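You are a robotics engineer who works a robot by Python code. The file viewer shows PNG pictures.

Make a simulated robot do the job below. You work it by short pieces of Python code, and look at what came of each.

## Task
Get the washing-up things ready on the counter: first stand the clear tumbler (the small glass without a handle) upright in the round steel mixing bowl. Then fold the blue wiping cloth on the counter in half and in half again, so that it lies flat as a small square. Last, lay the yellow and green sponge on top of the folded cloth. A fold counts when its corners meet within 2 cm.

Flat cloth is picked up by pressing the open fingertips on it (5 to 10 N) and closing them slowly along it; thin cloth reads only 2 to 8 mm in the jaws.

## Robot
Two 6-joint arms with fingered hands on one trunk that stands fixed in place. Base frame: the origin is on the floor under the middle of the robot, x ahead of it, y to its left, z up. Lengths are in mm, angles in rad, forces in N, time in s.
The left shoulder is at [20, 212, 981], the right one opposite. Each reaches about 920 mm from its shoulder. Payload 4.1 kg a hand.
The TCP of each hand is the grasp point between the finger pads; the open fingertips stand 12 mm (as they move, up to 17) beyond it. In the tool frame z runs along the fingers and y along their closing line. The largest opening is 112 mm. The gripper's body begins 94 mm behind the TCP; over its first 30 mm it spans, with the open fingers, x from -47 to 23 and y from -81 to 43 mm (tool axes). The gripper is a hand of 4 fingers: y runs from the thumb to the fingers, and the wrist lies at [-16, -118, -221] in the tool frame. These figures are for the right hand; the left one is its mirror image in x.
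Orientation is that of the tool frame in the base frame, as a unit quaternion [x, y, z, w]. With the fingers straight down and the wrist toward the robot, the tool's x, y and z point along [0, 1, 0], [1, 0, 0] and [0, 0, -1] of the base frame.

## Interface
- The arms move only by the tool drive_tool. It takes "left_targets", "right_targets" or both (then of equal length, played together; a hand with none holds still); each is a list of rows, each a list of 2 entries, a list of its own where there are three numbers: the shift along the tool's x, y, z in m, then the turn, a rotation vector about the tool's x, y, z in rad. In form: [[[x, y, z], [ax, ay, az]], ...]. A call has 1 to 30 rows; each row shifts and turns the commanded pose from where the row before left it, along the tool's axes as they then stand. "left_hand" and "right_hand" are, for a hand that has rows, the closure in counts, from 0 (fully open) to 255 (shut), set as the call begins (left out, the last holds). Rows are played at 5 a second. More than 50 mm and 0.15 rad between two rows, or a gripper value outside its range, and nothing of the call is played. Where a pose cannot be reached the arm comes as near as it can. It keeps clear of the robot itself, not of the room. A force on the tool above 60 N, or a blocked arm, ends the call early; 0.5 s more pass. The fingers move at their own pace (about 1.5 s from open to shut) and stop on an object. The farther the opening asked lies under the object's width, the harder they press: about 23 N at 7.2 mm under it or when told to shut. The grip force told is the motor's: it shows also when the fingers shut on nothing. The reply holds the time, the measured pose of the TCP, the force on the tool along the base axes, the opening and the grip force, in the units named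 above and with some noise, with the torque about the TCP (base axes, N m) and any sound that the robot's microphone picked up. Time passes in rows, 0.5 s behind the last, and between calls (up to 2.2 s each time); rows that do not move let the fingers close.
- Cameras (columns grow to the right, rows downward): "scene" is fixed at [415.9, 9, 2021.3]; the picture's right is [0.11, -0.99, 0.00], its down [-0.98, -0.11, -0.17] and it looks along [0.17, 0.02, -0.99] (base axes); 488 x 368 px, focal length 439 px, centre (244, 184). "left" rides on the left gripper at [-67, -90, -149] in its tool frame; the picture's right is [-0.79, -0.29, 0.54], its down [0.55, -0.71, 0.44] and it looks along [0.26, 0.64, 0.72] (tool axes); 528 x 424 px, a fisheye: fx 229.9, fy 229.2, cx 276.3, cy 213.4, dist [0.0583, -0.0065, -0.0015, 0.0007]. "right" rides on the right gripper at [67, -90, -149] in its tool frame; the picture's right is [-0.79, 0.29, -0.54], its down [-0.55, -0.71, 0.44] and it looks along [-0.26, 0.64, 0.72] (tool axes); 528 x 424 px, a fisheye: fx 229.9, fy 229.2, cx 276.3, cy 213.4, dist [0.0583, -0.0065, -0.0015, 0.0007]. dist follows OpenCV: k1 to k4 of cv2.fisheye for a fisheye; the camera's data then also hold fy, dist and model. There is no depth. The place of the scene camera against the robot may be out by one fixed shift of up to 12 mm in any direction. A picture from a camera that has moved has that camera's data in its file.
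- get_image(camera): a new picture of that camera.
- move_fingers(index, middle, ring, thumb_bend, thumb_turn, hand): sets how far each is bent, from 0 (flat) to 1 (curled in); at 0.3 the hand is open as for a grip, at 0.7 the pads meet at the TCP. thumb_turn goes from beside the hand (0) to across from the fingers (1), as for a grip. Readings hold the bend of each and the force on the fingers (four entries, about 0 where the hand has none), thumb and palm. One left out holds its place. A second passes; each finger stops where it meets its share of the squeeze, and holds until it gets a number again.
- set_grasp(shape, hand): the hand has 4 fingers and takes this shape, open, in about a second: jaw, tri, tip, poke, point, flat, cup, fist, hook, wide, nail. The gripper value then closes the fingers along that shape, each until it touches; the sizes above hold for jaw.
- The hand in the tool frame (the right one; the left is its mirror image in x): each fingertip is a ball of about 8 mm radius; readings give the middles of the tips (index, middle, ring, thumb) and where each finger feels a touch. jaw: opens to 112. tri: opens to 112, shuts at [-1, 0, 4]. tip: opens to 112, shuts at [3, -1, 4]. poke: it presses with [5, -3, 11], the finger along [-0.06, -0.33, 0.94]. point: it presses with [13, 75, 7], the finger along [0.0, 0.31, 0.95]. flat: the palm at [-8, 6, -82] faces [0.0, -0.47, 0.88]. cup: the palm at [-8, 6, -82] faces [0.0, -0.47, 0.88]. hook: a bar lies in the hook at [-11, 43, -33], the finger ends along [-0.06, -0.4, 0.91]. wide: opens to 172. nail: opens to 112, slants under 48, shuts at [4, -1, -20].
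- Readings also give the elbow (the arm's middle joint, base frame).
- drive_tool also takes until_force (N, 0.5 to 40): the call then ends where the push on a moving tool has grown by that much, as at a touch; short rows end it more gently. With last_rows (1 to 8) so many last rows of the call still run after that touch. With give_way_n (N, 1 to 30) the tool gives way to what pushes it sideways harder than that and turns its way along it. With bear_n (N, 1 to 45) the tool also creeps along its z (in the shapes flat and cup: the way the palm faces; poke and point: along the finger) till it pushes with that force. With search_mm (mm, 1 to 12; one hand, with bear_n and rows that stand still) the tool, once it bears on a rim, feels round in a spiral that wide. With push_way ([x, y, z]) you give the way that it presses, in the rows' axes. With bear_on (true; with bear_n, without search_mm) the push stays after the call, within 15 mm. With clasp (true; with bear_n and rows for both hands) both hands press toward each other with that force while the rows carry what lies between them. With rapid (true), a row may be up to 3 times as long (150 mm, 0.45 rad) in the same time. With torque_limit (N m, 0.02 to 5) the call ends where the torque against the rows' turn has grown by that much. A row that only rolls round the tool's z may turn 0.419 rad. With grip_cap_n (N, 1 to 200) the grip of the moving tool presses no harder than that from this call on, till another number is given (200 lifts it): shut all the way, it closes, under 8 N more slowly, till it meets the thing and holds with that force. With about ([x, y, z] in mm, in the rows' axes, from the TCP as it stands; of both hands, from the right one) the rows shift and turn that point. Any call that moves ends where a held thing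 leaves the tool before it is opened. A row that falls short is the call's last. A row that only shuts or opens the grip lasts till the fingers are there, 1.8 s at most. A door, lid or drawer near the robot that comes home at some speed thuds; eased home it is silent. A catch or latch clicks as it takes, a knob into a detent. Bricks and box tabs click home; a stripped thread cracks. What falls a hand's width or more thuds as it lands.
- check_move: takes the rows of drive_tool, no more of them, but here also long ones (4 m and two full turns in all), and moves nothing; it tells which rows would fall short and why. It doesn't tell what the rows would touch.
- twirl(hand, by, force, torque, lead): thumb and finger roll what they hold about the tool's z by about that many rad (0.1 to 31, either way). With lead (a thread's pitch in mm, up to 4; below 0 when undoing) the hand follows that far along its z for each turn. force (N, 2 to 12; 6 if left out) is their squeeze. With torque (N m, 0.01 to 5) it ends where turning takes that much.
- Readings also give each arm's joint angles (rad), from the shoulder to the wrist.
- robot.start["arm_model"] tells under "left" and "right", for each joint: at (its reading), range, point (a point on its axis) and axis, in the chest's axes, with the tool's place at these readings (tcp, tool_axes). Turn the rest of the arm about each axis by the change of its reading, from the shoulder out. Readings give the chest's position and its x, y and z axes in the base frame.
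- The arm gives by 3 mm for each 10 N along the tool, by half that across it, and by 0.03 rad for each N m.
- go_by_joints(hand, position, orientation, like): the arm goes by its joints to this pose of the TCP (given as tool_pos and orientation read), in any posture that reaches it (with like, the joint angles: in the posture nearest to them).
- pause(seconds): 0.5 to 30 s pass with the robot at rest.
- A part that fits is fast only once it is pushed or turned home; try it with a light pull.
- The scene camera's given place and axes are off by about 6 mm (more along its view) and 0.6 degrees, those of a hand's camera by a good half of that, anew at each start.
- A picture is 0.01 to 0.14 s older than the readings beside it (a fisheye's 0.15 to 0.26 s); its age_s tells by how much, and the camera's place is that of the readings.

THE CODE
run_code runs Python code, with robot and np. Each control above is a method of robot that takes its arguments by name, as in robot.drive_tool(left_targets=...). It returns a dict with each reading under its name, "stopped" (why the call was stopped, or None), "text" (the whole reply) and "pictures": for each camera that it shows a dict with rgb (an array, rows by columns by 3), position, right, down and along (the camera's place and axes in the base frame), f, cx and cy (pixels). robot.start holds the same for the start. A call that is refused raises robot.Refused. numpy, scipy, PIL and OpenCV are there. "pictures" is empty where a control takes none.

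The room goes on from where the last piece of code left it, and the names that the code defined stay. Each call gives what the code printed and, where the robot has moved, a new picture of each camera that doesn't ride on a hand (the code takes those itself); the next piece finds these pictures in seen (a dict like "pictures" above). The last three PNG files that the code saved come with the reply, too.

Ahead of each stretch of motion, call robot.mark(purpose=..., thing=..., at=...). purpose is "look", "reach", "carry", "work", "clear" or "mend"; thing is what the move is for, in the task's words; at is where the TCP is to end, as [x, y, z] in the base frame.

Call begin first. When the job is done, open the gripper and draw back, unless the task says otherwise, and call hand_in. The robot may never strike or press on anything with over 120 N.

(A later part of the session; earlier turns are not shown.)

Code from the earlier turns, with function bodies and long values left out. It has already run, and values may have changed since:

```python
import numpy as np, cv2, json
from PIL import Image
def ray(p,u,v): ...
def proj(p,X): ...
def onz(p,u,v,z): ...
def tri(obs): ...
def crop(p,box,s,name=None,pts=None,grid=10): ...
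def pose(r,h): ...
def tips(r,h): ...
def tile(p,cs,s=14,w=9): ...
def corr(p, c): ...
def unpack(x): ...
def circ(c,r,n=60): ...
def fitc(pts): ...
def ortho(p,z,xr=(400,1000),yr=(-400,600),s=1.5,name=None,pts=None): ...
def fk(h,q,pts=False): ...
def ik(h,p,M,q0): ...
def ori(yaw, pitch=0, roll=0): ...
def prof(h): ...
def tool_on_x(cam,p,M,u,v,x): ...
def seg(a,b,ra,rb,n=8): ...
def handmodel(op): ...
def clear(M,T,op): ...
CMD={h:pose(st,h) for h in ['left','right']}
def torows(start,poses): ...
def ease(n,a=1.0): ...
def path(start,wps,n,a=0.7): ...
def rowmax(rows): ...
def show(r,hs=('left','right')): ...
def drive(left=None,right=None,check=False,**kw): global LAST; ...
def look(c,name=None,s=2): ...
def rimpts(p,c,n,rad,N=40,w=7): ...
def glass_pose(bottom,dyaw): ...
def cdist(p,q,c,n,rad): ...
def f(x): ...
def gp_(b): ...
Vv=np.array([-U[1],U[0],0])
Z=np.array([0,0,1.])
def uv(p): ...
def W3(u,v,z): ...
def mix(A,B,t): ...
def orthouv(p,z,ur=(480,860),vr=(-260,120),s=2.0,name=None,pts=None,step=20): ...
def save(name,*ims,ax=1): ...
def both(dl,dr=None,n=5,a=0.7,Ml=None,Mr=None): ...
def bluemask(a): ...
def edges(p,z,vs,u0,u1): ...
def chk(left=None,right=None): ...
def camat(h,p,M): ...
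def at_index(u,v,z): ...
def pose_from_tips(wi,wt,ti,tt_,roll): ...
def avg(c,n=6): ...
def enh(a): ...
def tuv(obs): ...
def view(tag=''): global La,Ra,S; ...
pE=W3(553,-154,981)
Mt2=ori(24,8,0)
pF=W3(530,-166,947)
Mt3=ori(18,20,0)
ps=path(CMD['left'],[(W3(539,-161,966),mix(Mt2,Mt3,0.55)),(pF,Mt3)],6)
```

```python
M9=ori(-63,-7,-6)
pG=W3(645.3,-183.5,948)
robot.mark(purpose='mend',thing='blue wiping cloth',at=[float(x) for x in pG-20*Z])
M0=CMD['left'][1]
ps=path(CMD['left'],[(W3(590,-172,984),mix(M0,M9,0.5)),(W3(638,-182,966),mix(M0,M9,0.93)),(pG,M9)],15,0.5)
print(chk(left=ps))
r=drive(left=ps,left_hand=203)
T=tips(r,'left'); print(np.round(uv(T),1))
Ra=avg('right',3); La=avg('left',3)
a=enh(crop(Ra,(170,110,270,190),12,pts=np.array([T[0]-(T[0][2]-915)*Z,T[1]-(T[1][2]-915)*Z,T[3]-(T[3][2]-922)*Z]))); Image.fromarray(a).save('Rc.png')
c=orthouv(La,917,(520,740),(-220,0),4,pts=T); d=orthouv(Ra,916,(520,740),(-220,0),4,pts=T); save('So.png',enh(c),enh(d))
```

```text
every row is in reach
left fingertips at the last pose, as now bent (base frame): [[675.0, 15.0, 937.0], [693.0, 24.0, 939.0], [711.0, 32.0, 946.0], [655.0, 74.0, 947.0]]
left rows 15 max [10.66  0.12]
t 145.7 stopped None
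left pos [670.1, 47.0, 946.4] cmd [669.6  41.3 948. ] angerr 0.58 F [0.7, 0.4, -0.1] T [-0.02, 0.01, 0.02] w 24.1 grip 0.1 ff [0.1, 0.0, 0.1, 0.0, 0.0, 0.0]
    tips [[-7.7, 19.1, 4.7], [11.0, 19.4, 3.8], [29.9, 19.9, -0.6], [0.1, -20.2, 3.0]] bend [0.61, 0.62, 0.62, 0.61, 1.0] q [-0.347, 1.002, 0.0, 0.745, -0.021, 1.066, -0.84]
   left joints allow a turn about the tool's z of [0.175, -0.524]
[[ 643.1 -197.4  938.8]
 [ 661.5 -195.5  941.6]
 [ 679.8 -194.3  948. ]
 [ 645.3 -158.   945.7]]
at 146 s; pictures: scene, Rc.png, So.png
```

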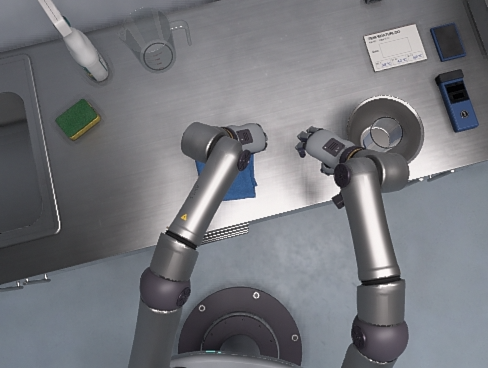

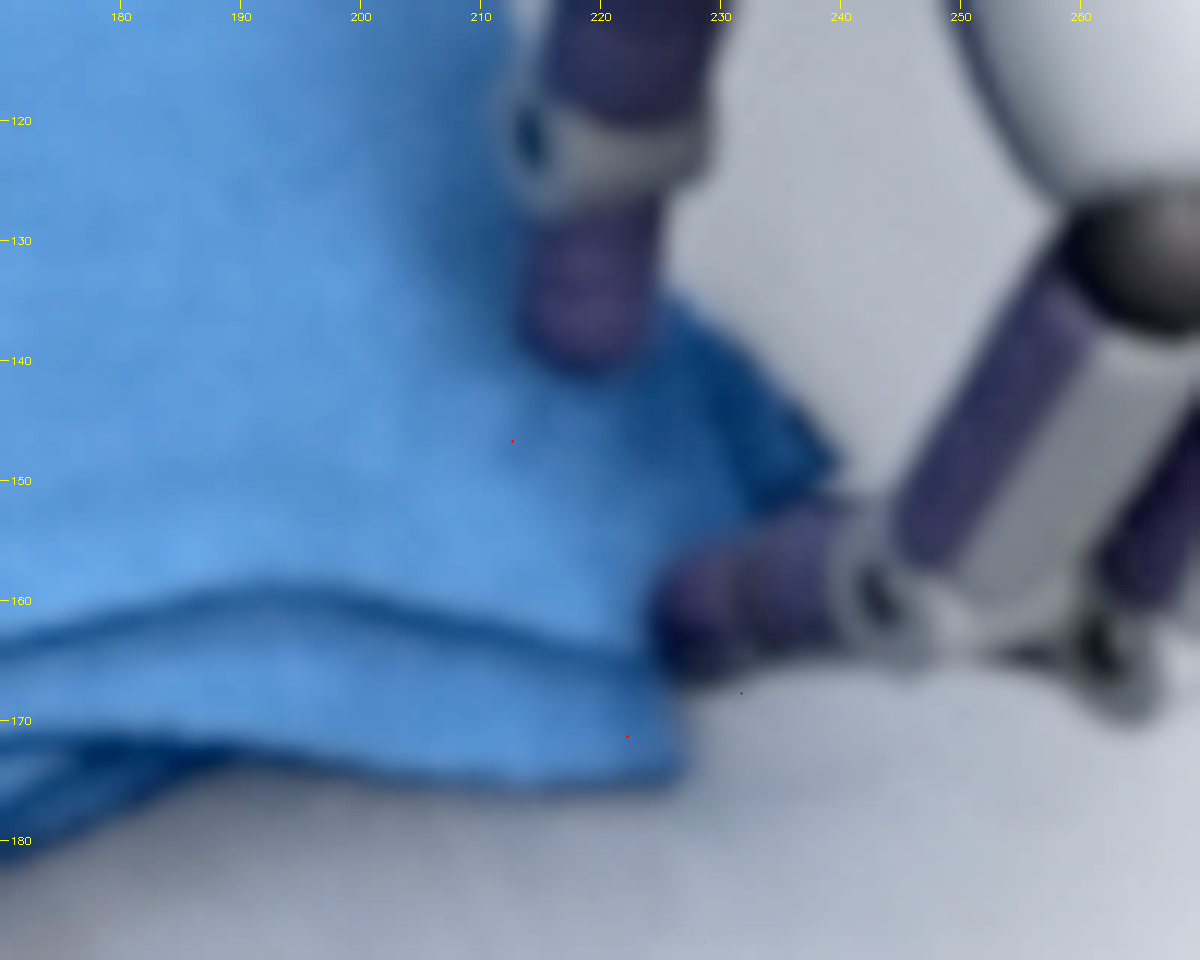

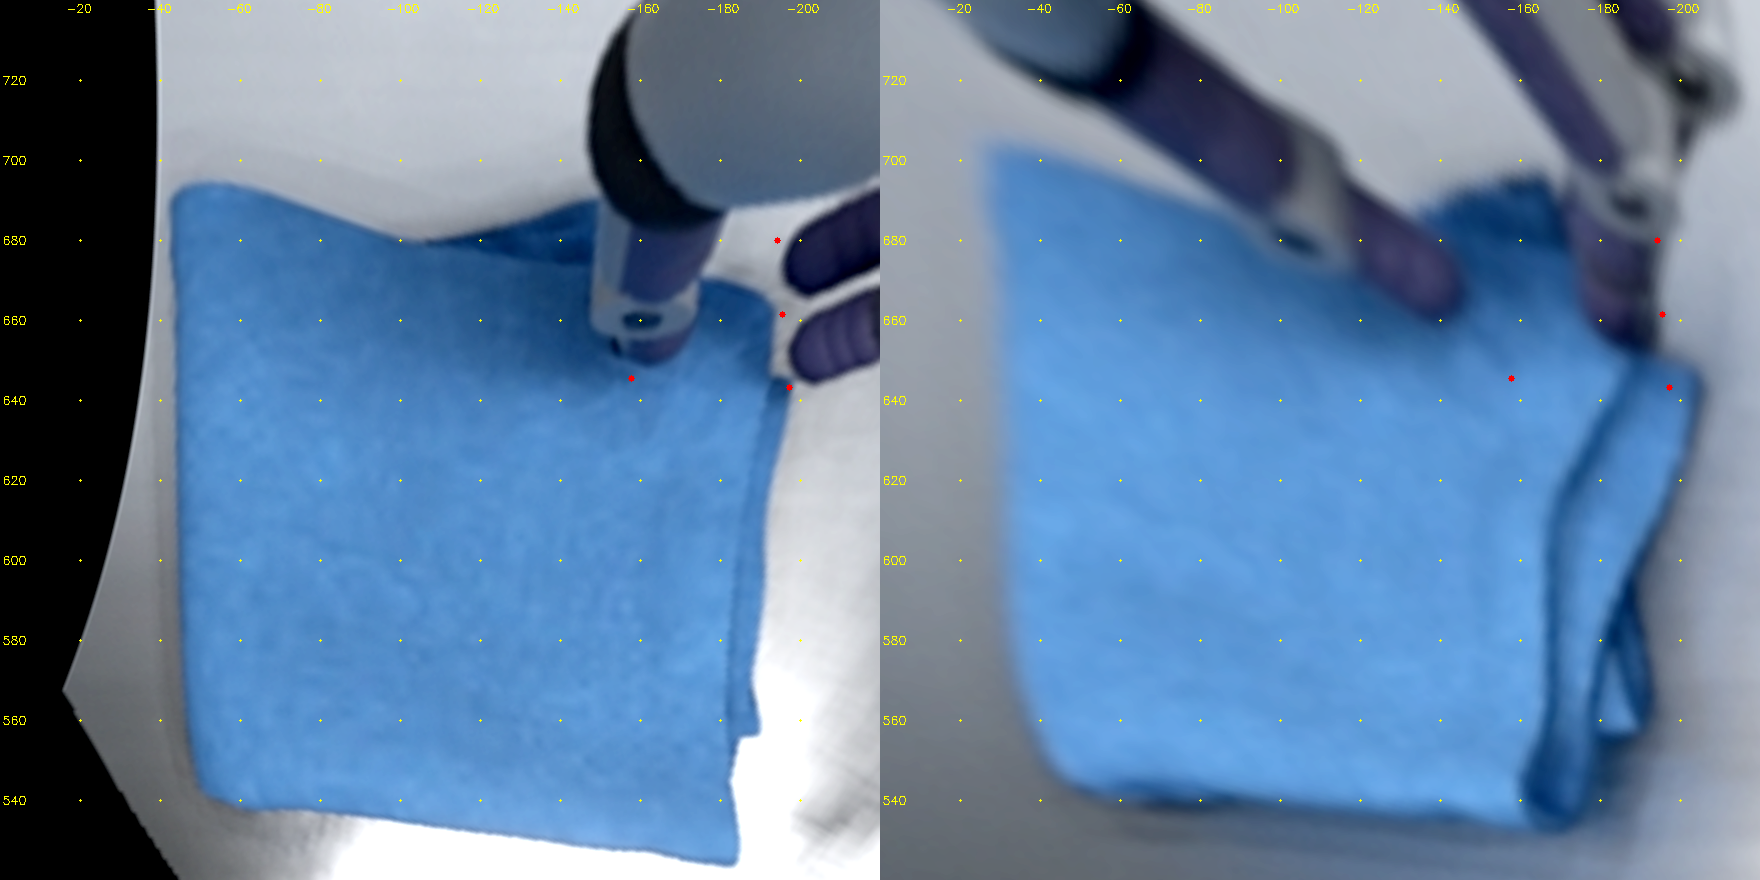

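```python
a=enh(crop(Ra,(200,125,260,185),14,pts=T))
b=enh(crop(La,(245,225,305,285),14,pts=T))
save('Rc.png',a,b); print(np.round(proj(Ra,T),1),np.round(proj(La,T),1))
```

```text
[[228.8 161.2]
 [239.5 156.6]
 [250.9 151.2]
 [218.7 135.7]] [[278.5 241.5]
 [260.8 251.8]
 [241.5 260.2]
 [284.2 285.8]]
at 146 s; pictures: Rc.png
```

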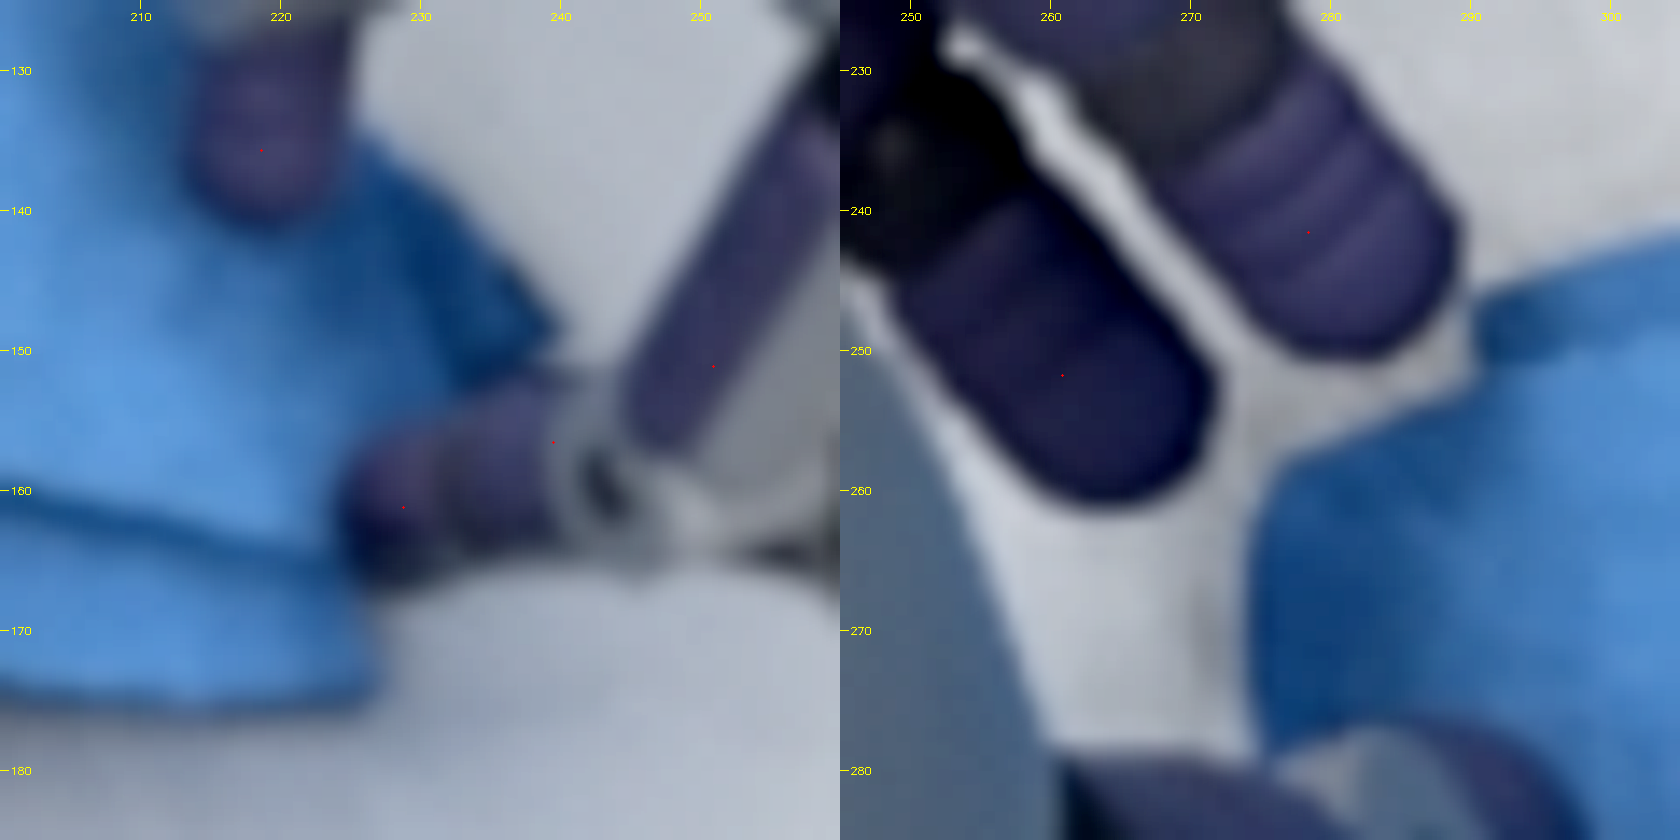

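```python
pH=W3(644,-182.5,929.3)
r=drive(left=path(CMD['left'],[(pH,M9)],3))
print(np.round(uv(tips(r,'left')),1)); T0=uv(tips(r,'left'))
R0=avg('right',2); a0=enh(crop(R0,(170,115,260,190),10))
r=drive(left=path(CMD['left'],[(pH+5.5*Vv+0.6*Z,ori(-63,-6,-6))],2,0),left_hand=224,grip_cap_n=7)
print(np.round(uv(tips(r,'left')),1))
R=avg('right',3); a=enh(crop(R,(170,115,260,190),10)); save('Rc.png',a0,a)
```

```text
left rows 3 max [8.45 0.  ]
t 146.8 stopped None
left pos [667.5, 45.5, 929.6] cmd [668.1  41.8 929.3] angerr 0.63 F [1.6, -0.8, 3.5] T [0.05, 0.0, 0.0] w 22.8 grip 0.0 ff [0.0, 0.1, 0.1, 0.0, 0.1, 0.0]
    tips [[-7.7, 19.1, 4.7], [11.0, 19.4, 3.8], [29.9, 19.9, -0.6], [0.8, -18.9, 2.4]] bend [0.61, 0.62, 0.62, 0.62, 1.0] q [-0.34, 0.988, 0.0, 0.831, -0.023, 0.993, -0.843]
   left joints allow a turn about the tool's z of [0.175, -0.349]
[[ 640.2 -198.   921.9]
 [ 658.6 -196.   924.8]
 [ 676.9 -194.7  931.2]
 [ 643.1 -159.8  929.5]]
left rows 2 max [2.77 0.01]
t 147.6 stopped None
left pos [665.4, 53.0, 930.2] cmd [666.2  47.  929.9] angerr 0.46 F [0.3, 0.1, 3.9] T [0.04, 0.03, 0.04] w 18.3 grip 7.6 ff [0.0, 0.0, 0.0, 0.0, 0.1, 0.0]
    tips [[-7.0, 12.7, 2.9], [9.9, 16.2, 2.1], [30.5, 13.2, -0.2], [0.0, -11.1, 2.2]] bend [0.67, 0.64, 0.67, 0.65, 1.0] q [-0.33, 0.965, 0.0, 0.873, -0.007, 0.969, -0.86]
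   left joints allow a turn about the tool's z of [0.175, -0.349]
[[ 640.3 -184.1  925.2]
 [ 657.4 -185.5  927.5]
 [ 677.1 -180.2  932.3]
 [ 643.9 -159.8  929.2]]
at 148 s; pictures: scene, Rc.png
```

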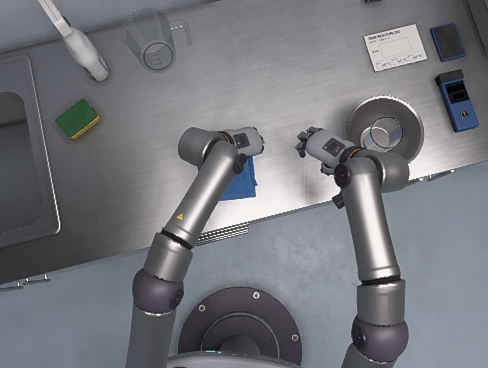

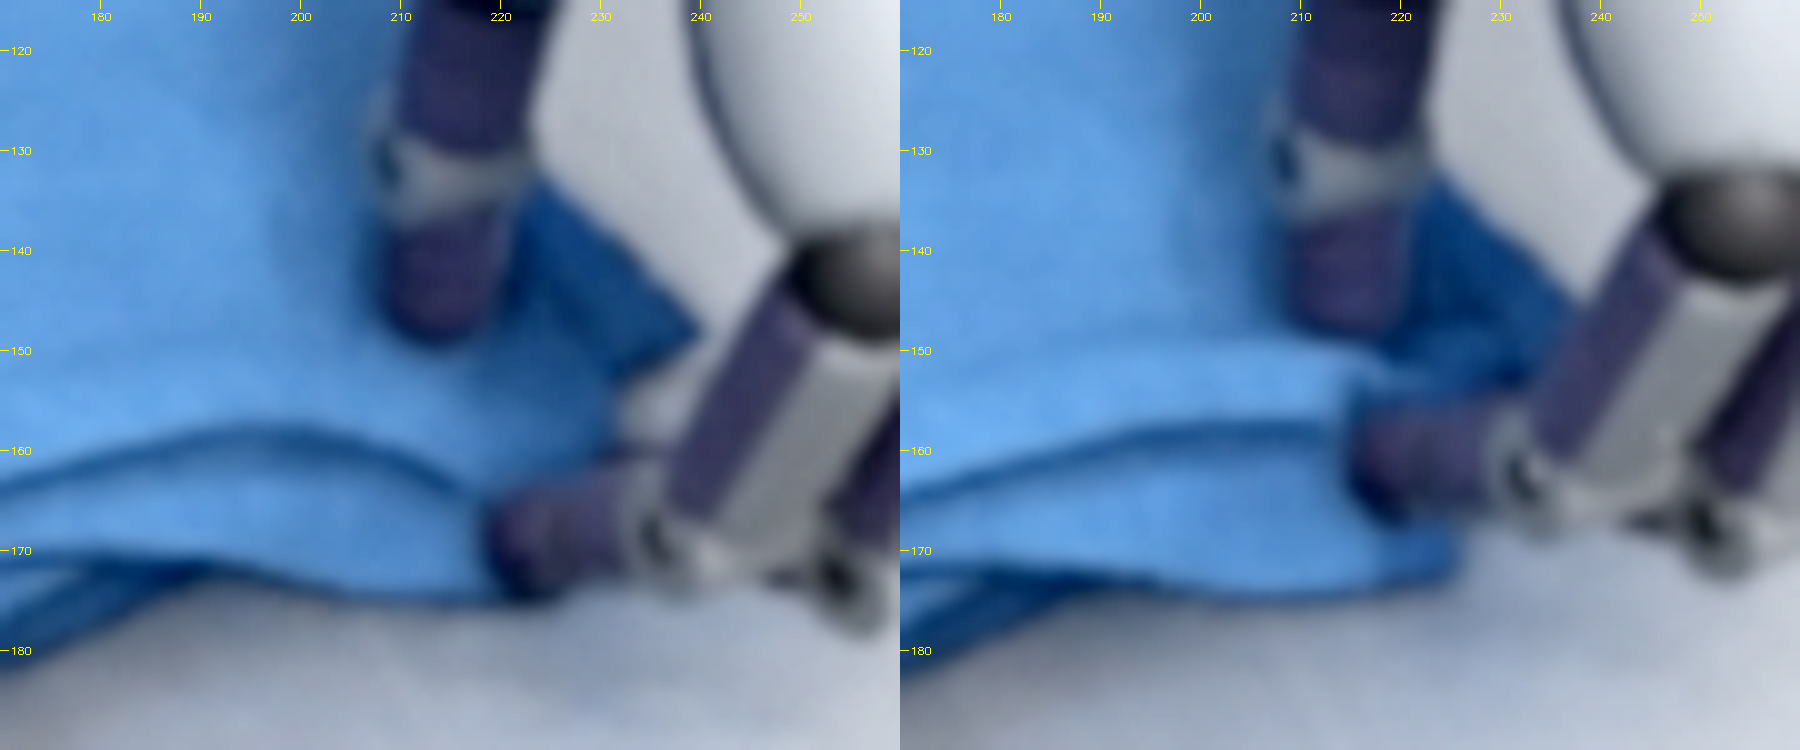

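```python
def tcp_for(tip_uv,tip_tool,M,off=(1.0,4.3,0)):  # commanded TCP that puts a tip at a place (measured frame)
    return W3(*(np.array(tip_uv)-np.array(off)))-M@np.array(tip_tool)
Ma=ori(-63,-10,-6)
pI=tcp_for((643,-159.3,929.0),(0.5,-20,2.7),Ma,(0.3,4.2,0)); print(uv(pI))
up=(pI+3*Z+1.5*Vv,mix(CMD['left'][1],Ma,0.6))
r=drive(left=[(CMD['left'][0]+3*Z-1.5*Vv,CMD['left'][1]),up,(pI+2.5*Z,Ma),(pI+0.8*Z,Ma),(pI,Ma)],left_hand=202)
print(np.round(uv(tips(r,'left')),1))
R=avg('right',3); a=enh(crop(R,(170,115,260,190),10,'Rc.png'))
```

```text
[ 644.59 -183.58  928.12]
left rows 5 max [4.04 0.04]
t 149.1 stopped None
left pos [669.2, 43.3, 928.9] cmd [669.   41.  928.1] angerr 0.51 F [1.4, -0.7, 5.8] T [0.03, 0.02, 0.03] w 22.1 grip 0.1 ff [0.0, 0.1, 0.1, 0.1, 0.1, 0.0]
    tips [[-7.5, 18.3, 4.3], [11.3, 18.9, 4.0], [29.1, 19.7, 0.3], [0.1, -21.4, 3.9]] bend [0.63, 0.62, 0.62, 0.62, 1.0] q [-0.356, 1.042, 0.0, 0.724, -0.066, 1.086, -0.813]
   left joints allow a turn about the tool's z of [0.0, -0.524]
[[ 641.  -199.4  920.8]
 [ 659.6 -197.9  923. ]
 [ 677.  -197.2  928.4]
 [ 643.1 -159.8  928.7]]
at 149 s; pictures: scene, Rc.png
```

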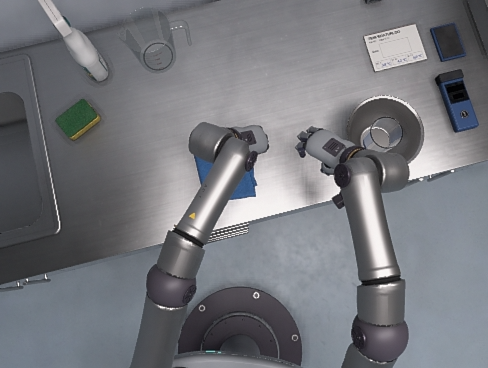

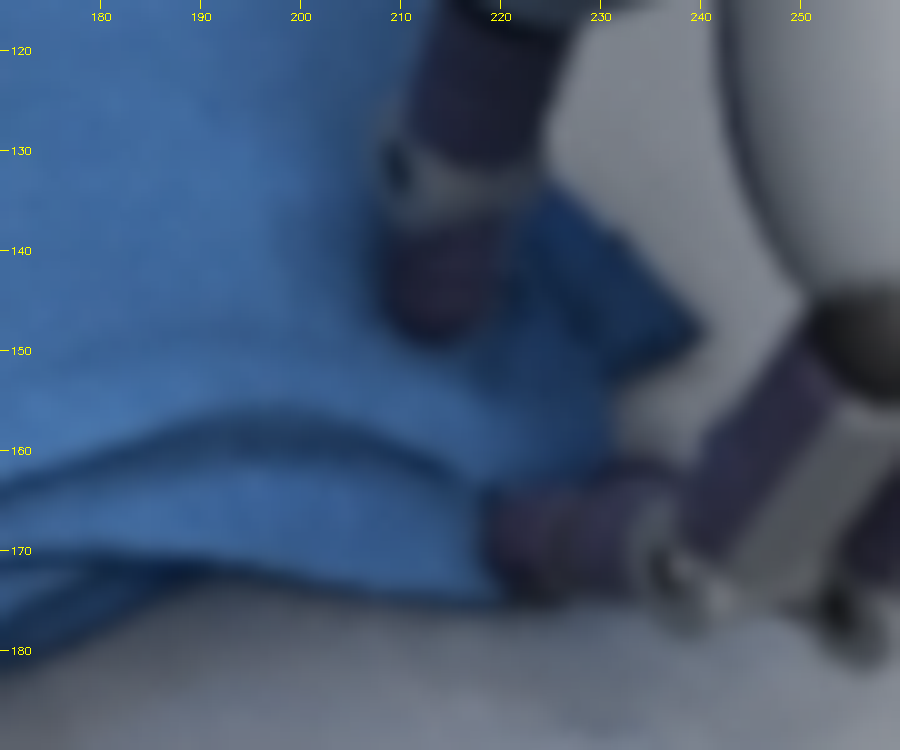

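```python
Mb=ori(-63,-16,-6)
pJ=tcp_for((643,-159.3,928.7),(0.3,-11.5,2.2),Mb,(0.3,5,0.6)); print(uv(pJ))
pc,Mc=CMD['left']
ps=[(pc+(pJ-pc)*0.45-0.4*Z,mix(Mc,Mb,0.55)),(pc+(pJ-pc)*0.85-0.2*Z,mix(Mc,Mb,0.9)),(pJ,Mb)]
print(chk(left=ps))
r=drive(left=ps,left_hand=224,grip_cap_n=7)
print(np.round(uv(tips(r,'left')),1))
R=avg('right',3); a=enh(crop(R,(170,115,260,190),10)); Image.fromarray(a).save('Rc.png')
```

```text
[ 643.72 -175.92  927.  ]
every row is in reach
left fingertips at the last pose, as now bent (base frame): [[666.0, 35.0, 916.0], [683.0, 42.0, 918.0], [701.0, 48.0, 923.0], [656.0, 72.0, 927.0]]
left rows 3 max [3.59 0.06]
t 150.2 stopped None
left pos [665.2, 52.1, 928.3] cmd [665.6  47.9 927. ] angerr 0.58 F [0.6, 0.0, 4.1] T [0.0, 0.0, -0.02] w 16.3 grip 7.2 ff [0.0, 0.0, 0.0, 0.0, 0.0, 0.0]
    tips [[-6.8, 12.0, 3.2], [11.1, 14.6, 3.2], [29.5, 10.7, -0.2], [0.8, -12.1, 2.3]] bend [0.68, 0.65, 0.68, 0.64, 1.0] q [-0.374, 1.126, 0.0, 0.557, -0.143, 1.25, -0.78]
   left joints allow a turn about the tool's z of [0.0, -1.92]
[[ 639.8 -183.1  921.3]
 [ 657.9 -183.6  922.5]
 [ 675.3 -178.9  928.7]
 [ 644.1 -159.5  929.4]]
at 150 s; pictures: scene, Rc.png
```

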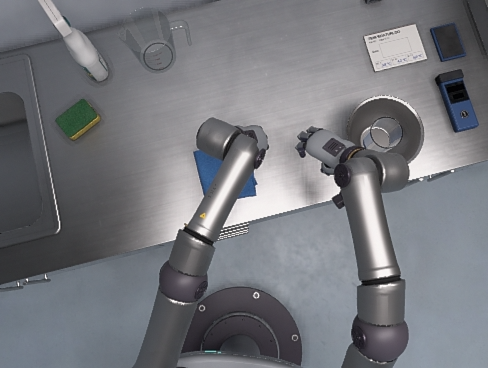

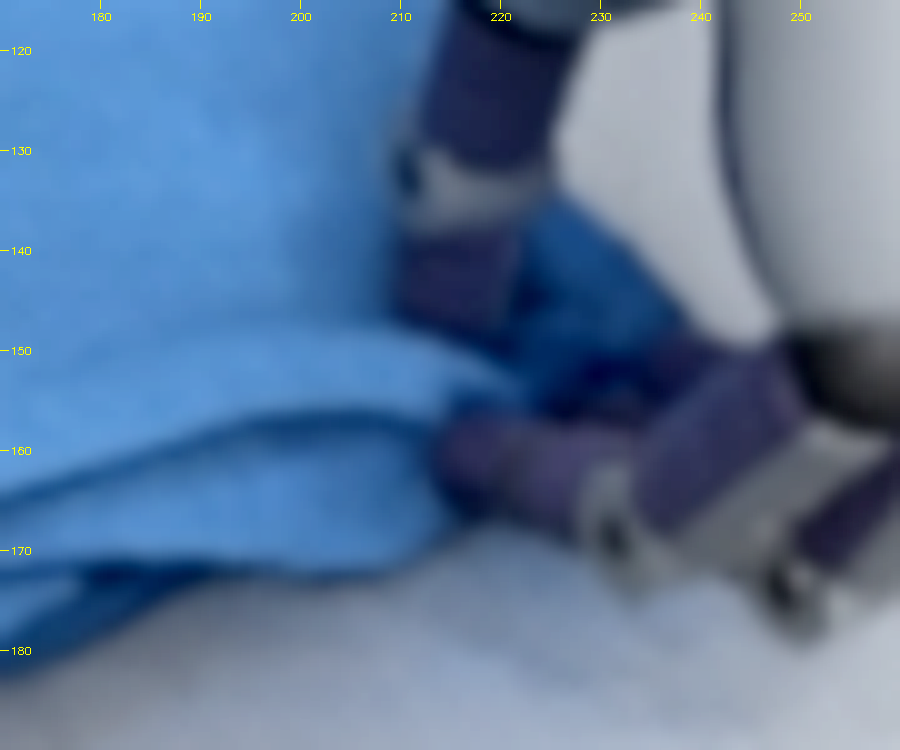

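```python
Mc_=ori(-63,-14,-6)
pK=tcp_for((643,-159.3,928.7),(0.3,-10.5,2.2),Mc_,(0.3,5,0.6))
r=drive(left=[(pK,Mc_)]*2,left_hand=255,grip_cap_n=10)
print(np.round(uv(tips(r,'left')),1)); pin2=pose(r,'left'); thumb2=uv(tips(r,'left'))[3]
R0=avg('right',2); a0=enh(crop(R0,(160,100,260,190),9))
w1=(W3(646,-165,956),ori(-61,-5,-6))
r=drive(left=path(CMD['left'],[(W3(644,-173,938),ori(-63,-12,-6)),w1],4))
print(np.round(uv(tips(r,'left')),1))
R=avg('right',3); a=enh(crop(R,(160,100,260,190),9)); save('Rc.png',a0,a)
La=avg('left',3); b=crop(La,(220,150,490,424),4,'Lc.png')
```

```text
left rows 2 max [1.14 0.04]
t 151.1 stopped None
left pos [664.8, 53.1, 927.7] cmd [665.2  48.7 927.7] angerr 0.53 F [-0.1, 0.3, 4.9] T [0.04, 0.0, 0.01] w 11.5 grip 10.2 ff [0.0, 0.1, 0.1, 0.0, 0.1, 0.0]
    tips [[-7.7, 10.8, 3.4], [11.5, 12.2, 4.2], [28.5, 8.5, -0.3], [0.5, -10.4, 2.2]] bend [0.69, 0.67, 0.7, 0.66, 1.0] q [-0.365, 1.073, 0.0, 0.66, -0.122, 1.171, -0.787]
   left joints allow a turn about the tool's z of [0.0, -2.094]
[[ 638.8 -181.2  921. ]
 [ 658.  -180.1  922. ]
 [ 674.  -175.7  929. ]
 [ 643.9 -160.1  928.1]]
left rows 4 max [10.35  0.06]
t 152.3 stopped None
left pos [664.3, 63.8, 954.2] cmd [664.1  58.9 956. ] angerr 0.37 F [-0.4, 0.0, 0.0] T [-0.04, -0.01, 0.01] w 8.8 grip 9.1 ff [0.0, 0.1, 0.1, 0.1, 0.1, 0.0]
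    tips [[-7.0, 9.7, 4.2], [11.5, 10.2, 2.8], [28.7, 7.2, 0.1], [0.8, -7.8, 1.1]] bend [0.69, 0.69, 0.7, 0.67, 1.0] q [-0.323, 0.922, 0.0, 0.873, -0.002, 0.986, -0.843]
   left joints allow a turn about the tool's z of [0.175, -0.349]
[[ 642.9 -170.7  948.5]
 [ 661.  -168.4  951.8]
 [ 677.2 -163.   956.6]
 [ 647.4 -152.6  953.8]]
at 152 s; pictures: scene, Rc.png, Lc.png
```

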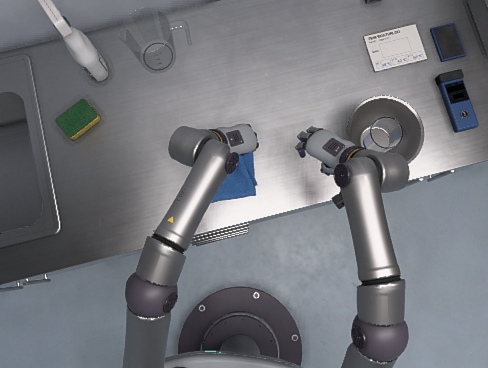

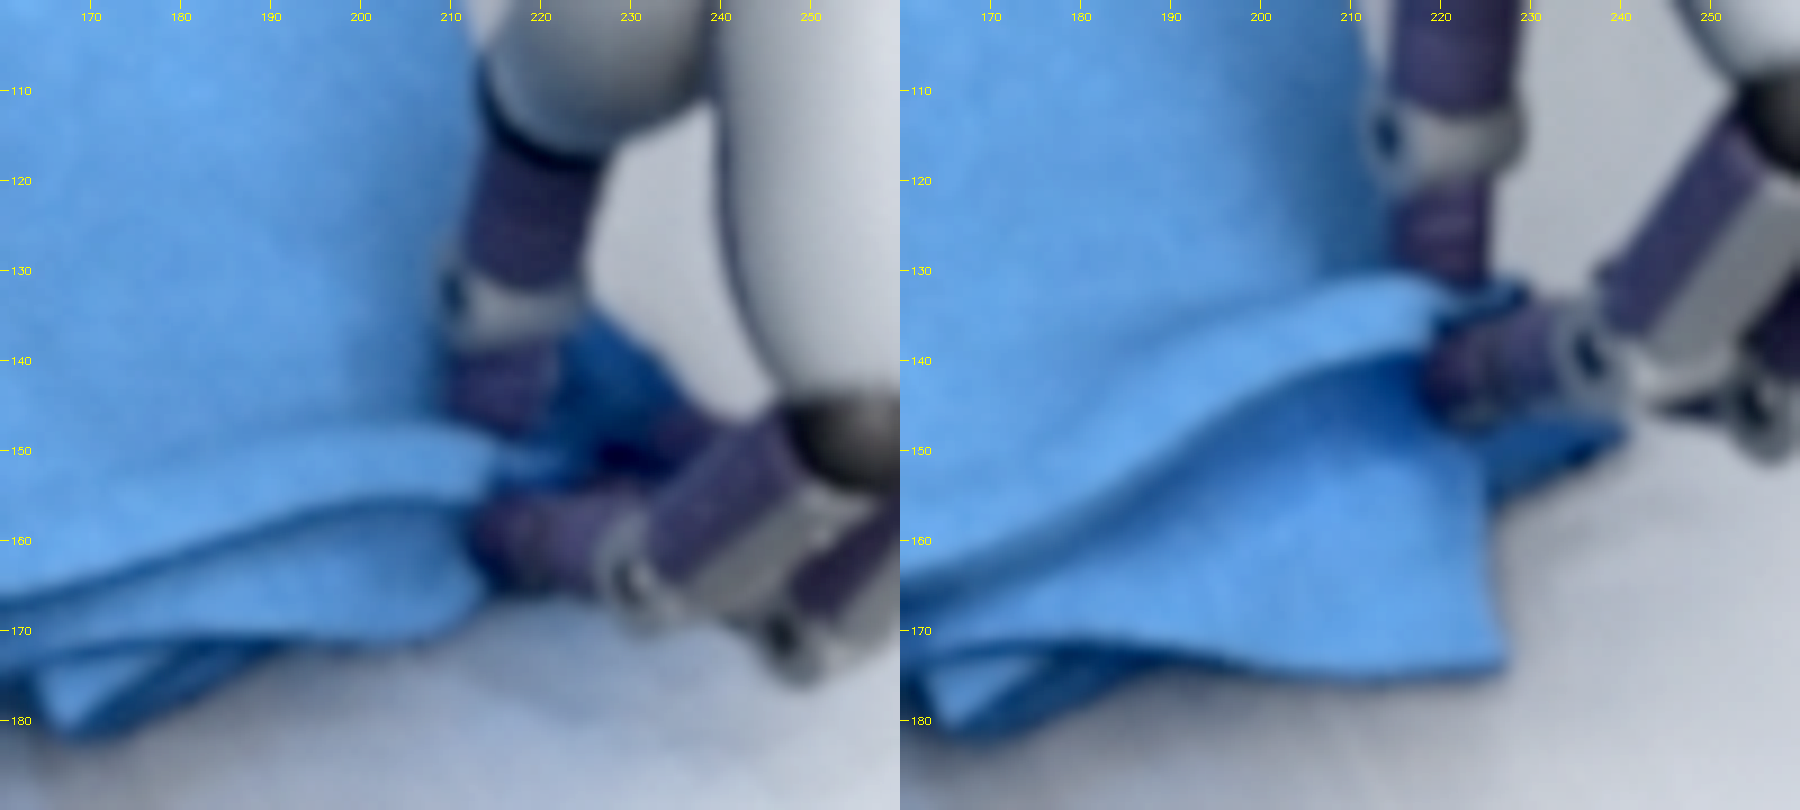

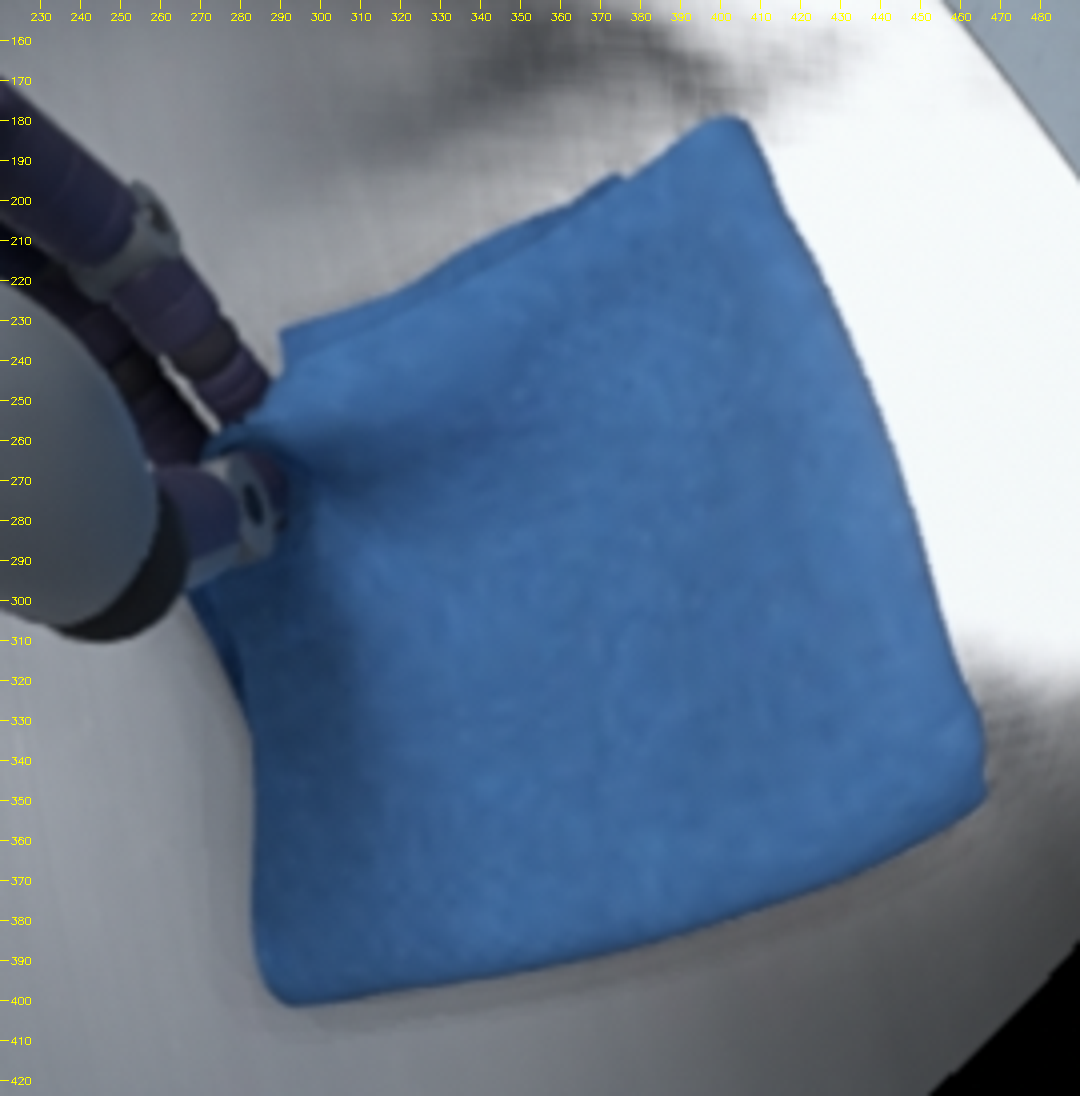

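```python
Md=ori(-65,-8,-6)
pM=tcp_for((640,-166,937),(0.5,-8.5,1.5),Md,(1,4.7,-1.5)); print(uv(pM))
r=drive(left=path(CMD['left'],[(pM+9*Z,mix(CMD['left'][1],Md,0.7)),(pM,Md)],4))
print(np.round(uv(tips(r,'left')),1))
R0=avg('right',2); a0=enh(crop(R0,(150,110,250,190),9))
Me=ori(-12,-4,0)
pN=W3(618,-187,985)
robot.mark(purpose='mend',thing='blue wiping cloth',at=[float(x) for x in pN])
ps=[CMD['left']]*2+path(CMD['left'],[(pM+26*Z-2*Vv,mix(Md,Me,0.12)),(pN,Me)],9,0.5)
print(chk(left=ps))
r=drive(left=ps,left_hand=165)
r=robot.set_grasp(shape='tip',hand='left'); LAST=r; show(r,['left'])
print(np.round(uv(tips(r,'left')),1))
view()
a=enh(crop(Ra,(150,110,250,190),9)); save('Rd.png',a0,a)
```

```text
[ 639.19 -179.34  938.74]
left rows 4 max [9.09 0.03]
t 153.7 stopped None
left pos [662.8, 47.2, 937.6] cmd [662.5  43.2 938.7] angerr 0.31 F [-0.6, 0.5, 0.3] T [0.04, 0.05, 0.04] w 6.6 grip 10.0 ff [0.0, 0.1, 0.1, 0.1, 0.0, 0.0]
    tips [[-7.0, 9.7, 4.2], [10.0, 9.1, 3.0], [29.1, 6.2, 0.2], [-0.4, -8.1, 2.1]] bend [0.69, 0.7, 0.71, 0.68, 1.0] q [-0.346, 0.991, 0.0, 0.794, -0.023, 1.056, -0.873]
   left joints allow a turn about the tool's z of [0.175, -0.524]
[[ 635.3 -185.2  931.4]
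 [ 651.9 -183.3  934.5]
 [ 670.3 -179.3  939.7]
 [ 639.8 -167.4  936.6]]
every row is in reach
left fingertips at the last pose, as now bent (base frame): [[652.0, 25.0, 979.0], [655.0, 43.0, 980.0], [656.0, 61.0, 983.0], [636.0, 35.0, 982.0]]
left rows 11 max [13.13  0.14]
t 156.9 stopped None
left pos [645.1, 32.9, 984.2] cmd [645.   28.9 985. ] angerr 0.66 F [0.4, -0.7, -0.8] T [0.0, -0.01, 0.03] w 41.3 grip 0.0 ff [0.0, 0.0, 0.1, 0.0, 0.0, 0.0]
    tips [[-9.0, 27.5, 3.3], [11.5, 26.9, 3.6], [31.2, 27.3, -0.8], [0.0, -27.7, 2.5]] bend [0.56, 0.57, 0.56, 0.55, 1.0] q [-0.469, 0.766, 0.0, 1.326, -0.668, 0.714, 0.607]
   left joints allow a turn about the tool's z of [0.873, -1.222]
t 157.8 stopped None
left pos [645.1, 33.1, 984.0] cmd [645.   28.9 985. ] angerr 0.52 F [-0.1, -0.2, 0.3] T [-0.03, -0.01, 0.04] w 107.0 grip 0.0 ff [0.1, 0.1, 0.0, 0.0, 0.0, 0.0]
    tips [[-12.2, 62.0, 3.9], [11.5, -14.4, -31.4], [27.0, -19.1, -39.6], [-0.6, -63.1, 2.8]] bend [0.31, 0.88, 0.91, 0.3, 0.97] q [-0.469, 0.766, 0.0, 1.326, -0.668, 0.714, 0.604]
[[ 665.9 -225.3  976.2]
 [ 614.8 -166.8 1016.2]
 [ 619.2 -151.3 1024.7]
 [ 565.1 -151.   985.1]]
at 158 s; pictures: scene, Rc.png, So.png, Rd.png
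```

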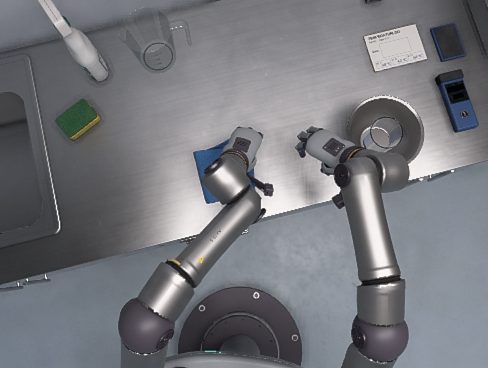

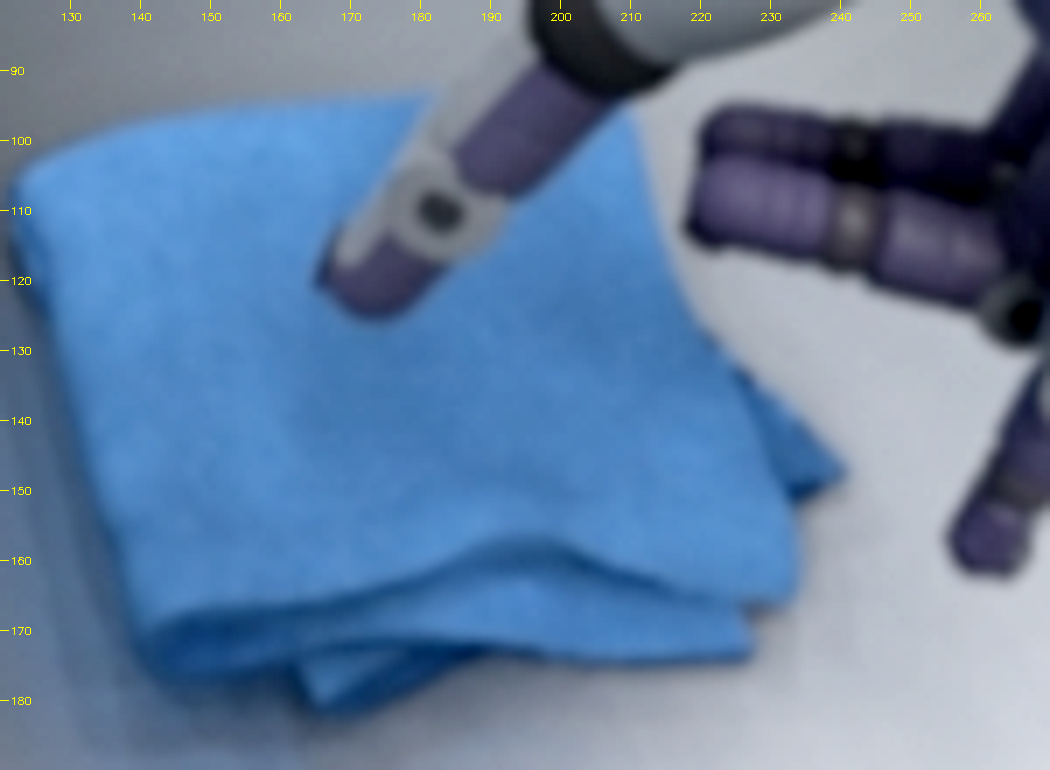

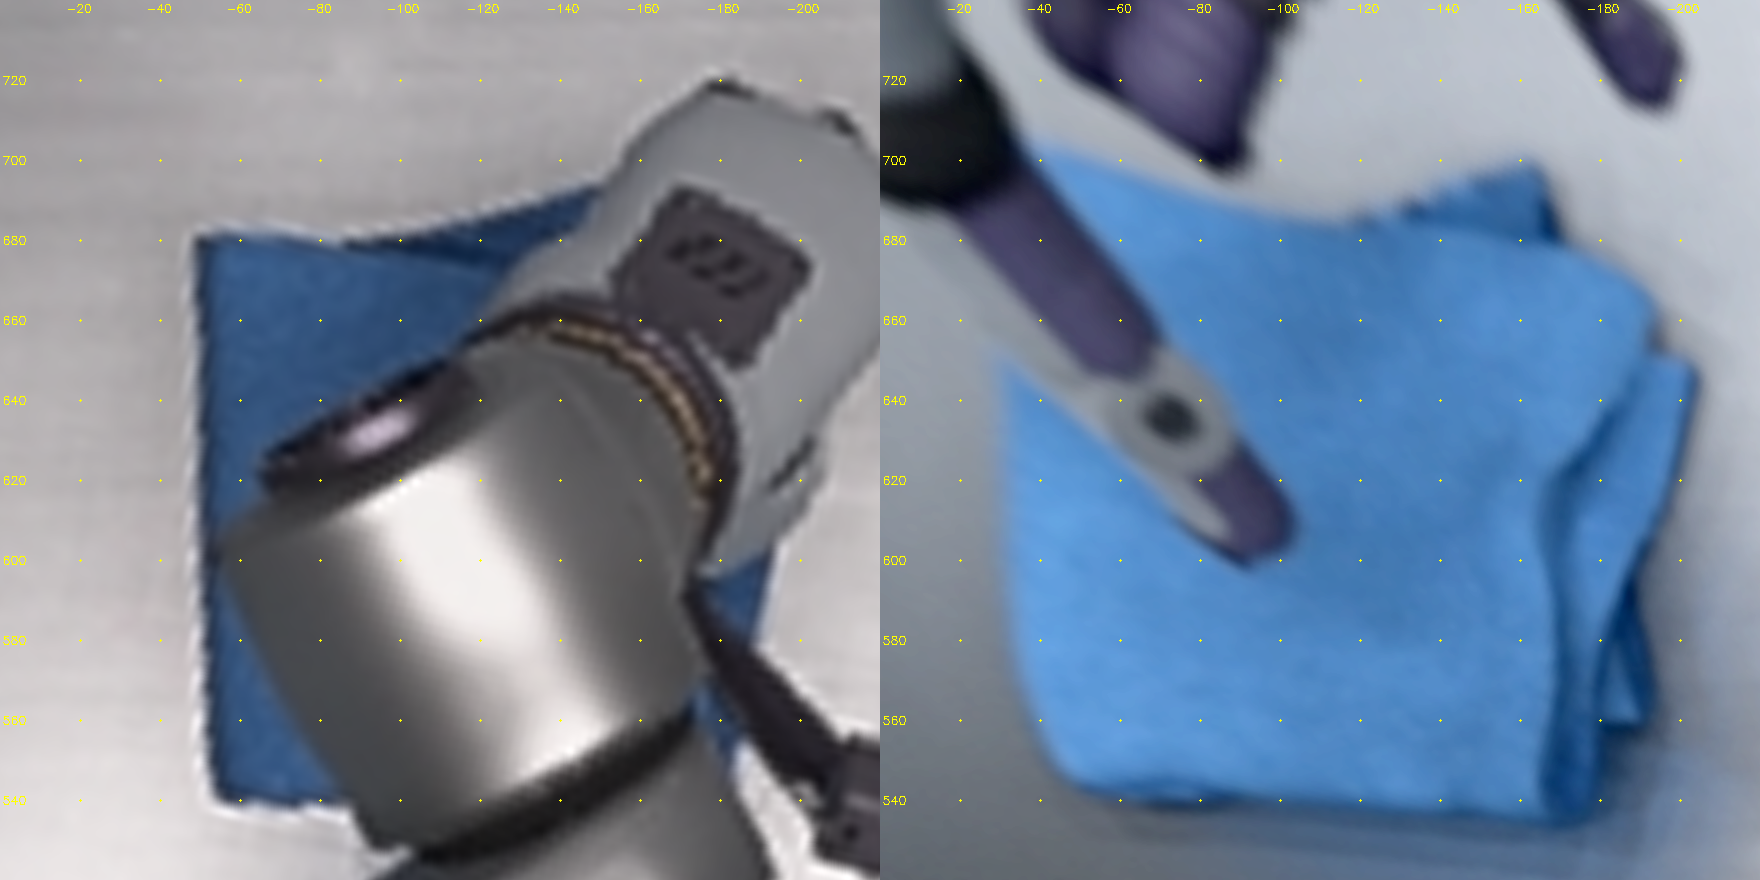

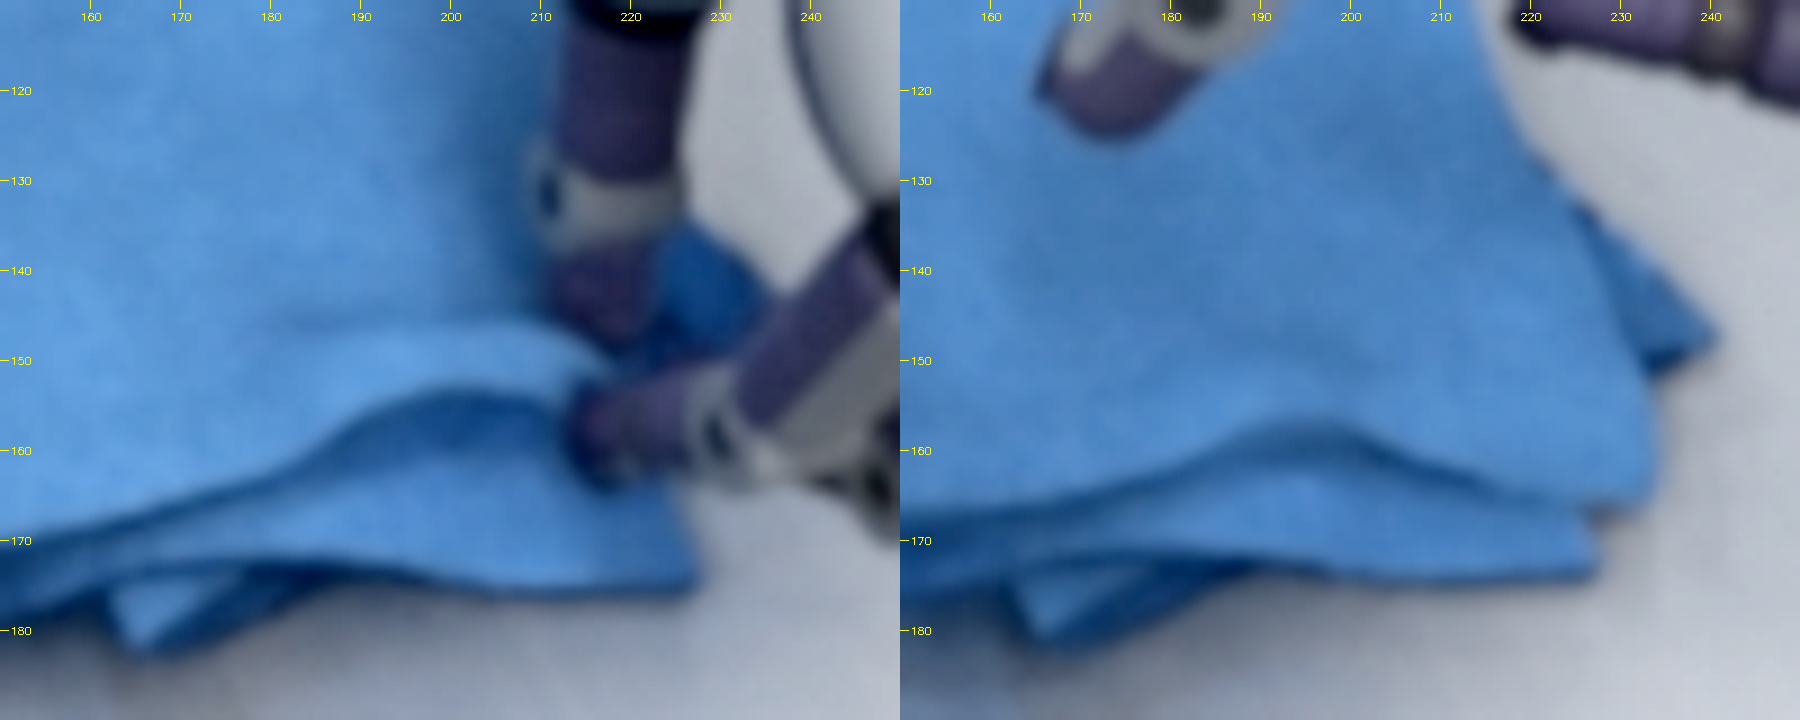

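```python
for nm,px,z in [('A',(241,147),913.5),('C',(227.5,174),914),('D',(233.7,166.5),917),('lower edge',(233,151.5),913.5),('lower edge2',(187,173),914),('tube',(166,182),916)]:
    print(nm,np.round(uv(onz(Ra,*px,z)),1))
Mf=ori(-8,-9,0)
pP=tcp_for((643,-198,921),(-7.5,24.5,4),Mf,(0.5,4,-0.5)); print(uv(pP))
robot.mark(purpose='mend',thing='blue wiping cloth',at=[float(x) for x in pP])
ps=path(CMD['left'],[(pP+22*Z,Mf)],6)
print(chk(left=ps))
r=drive(left=ps,left_hand=180)
T=tips(r,'left'); print(np.round(uv(T),1))
Ra=avg('right',3); La=avg('left',3)
G=np.array([T[0]-(T[0][2]-915)*Z,T[3]-(T[3][2]-925)*Z])
a=enh(crop(Ra,(170,120,260,190),10,pts=np.vstack([G,T[[0,3]]]))); b=enh(crop(La,(245,225,335,295),10,pts=np.vstack([G,T[[0,3]]]))); save('Rc.png',a,b)
c=orthouv(La,916,(520,740),(-220,0),4,pts=T[[0,3]]); d=orthouv(Ra,916,(520,740),(-220,0),4,pts=T[[0,3]]); save('So.png',enh(c),enh(d))
```

```text
A [ 701.9 -161.7  913.5]
C [ 649.4 -203.3  914. ]
D [ 664.  -195.5  917. ]
lower edge [ 681.8 -167.4  913.5]
lower edge2 [ 592.6 -185.9  914. ]
tube [ 559.7 -191.6  916. ]
[ 625.02 -184.49  929.28]
every row is in reach
left fingertips at the last pose, as now bent (base frame): [[709.0, 18.0, 936.0], [643.0, 51.0, 982.0], [641.0, 67.0, 992.0], [588.0, 47.0, 956.0]]
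left rows 6 max [7.77 0.03]
t 159.5 stopped None
left pos [649.6, 38.6, 948.7] cmd [650.8  33.6 951.3] angerr 0.32 F [-0.9, 0.7, 0.5] T [0.01, 0.01, 0.01] w 34.9 grip 0.8 ff [0.0, 0.0, 0.1, 0.0, 0.0, 0.0]
    tips [[-7.0, 23.2, 4.7], [11.1, -15.6, -34.8], [26.8, -22.2, -44.9], [0.3, -25.3, 2.6]] bend [0.59, 0.91, 0.94, 0.57, 1.0] q [-0.449, 0.857, 0.0, 1.222, -0.623, 0.808, 0.606]
   left joints allow a turn about the tool's z of [0.873, -1.047]
[[ 642.1 -195.7  940.5]
 [ 621.6 -165.   985.5]
 [ 624.4 -148.8  996.5]
 [ 603.1 -167.5  950. ]]
at 160 s; pictures: scene, Rc.png, So.png
```

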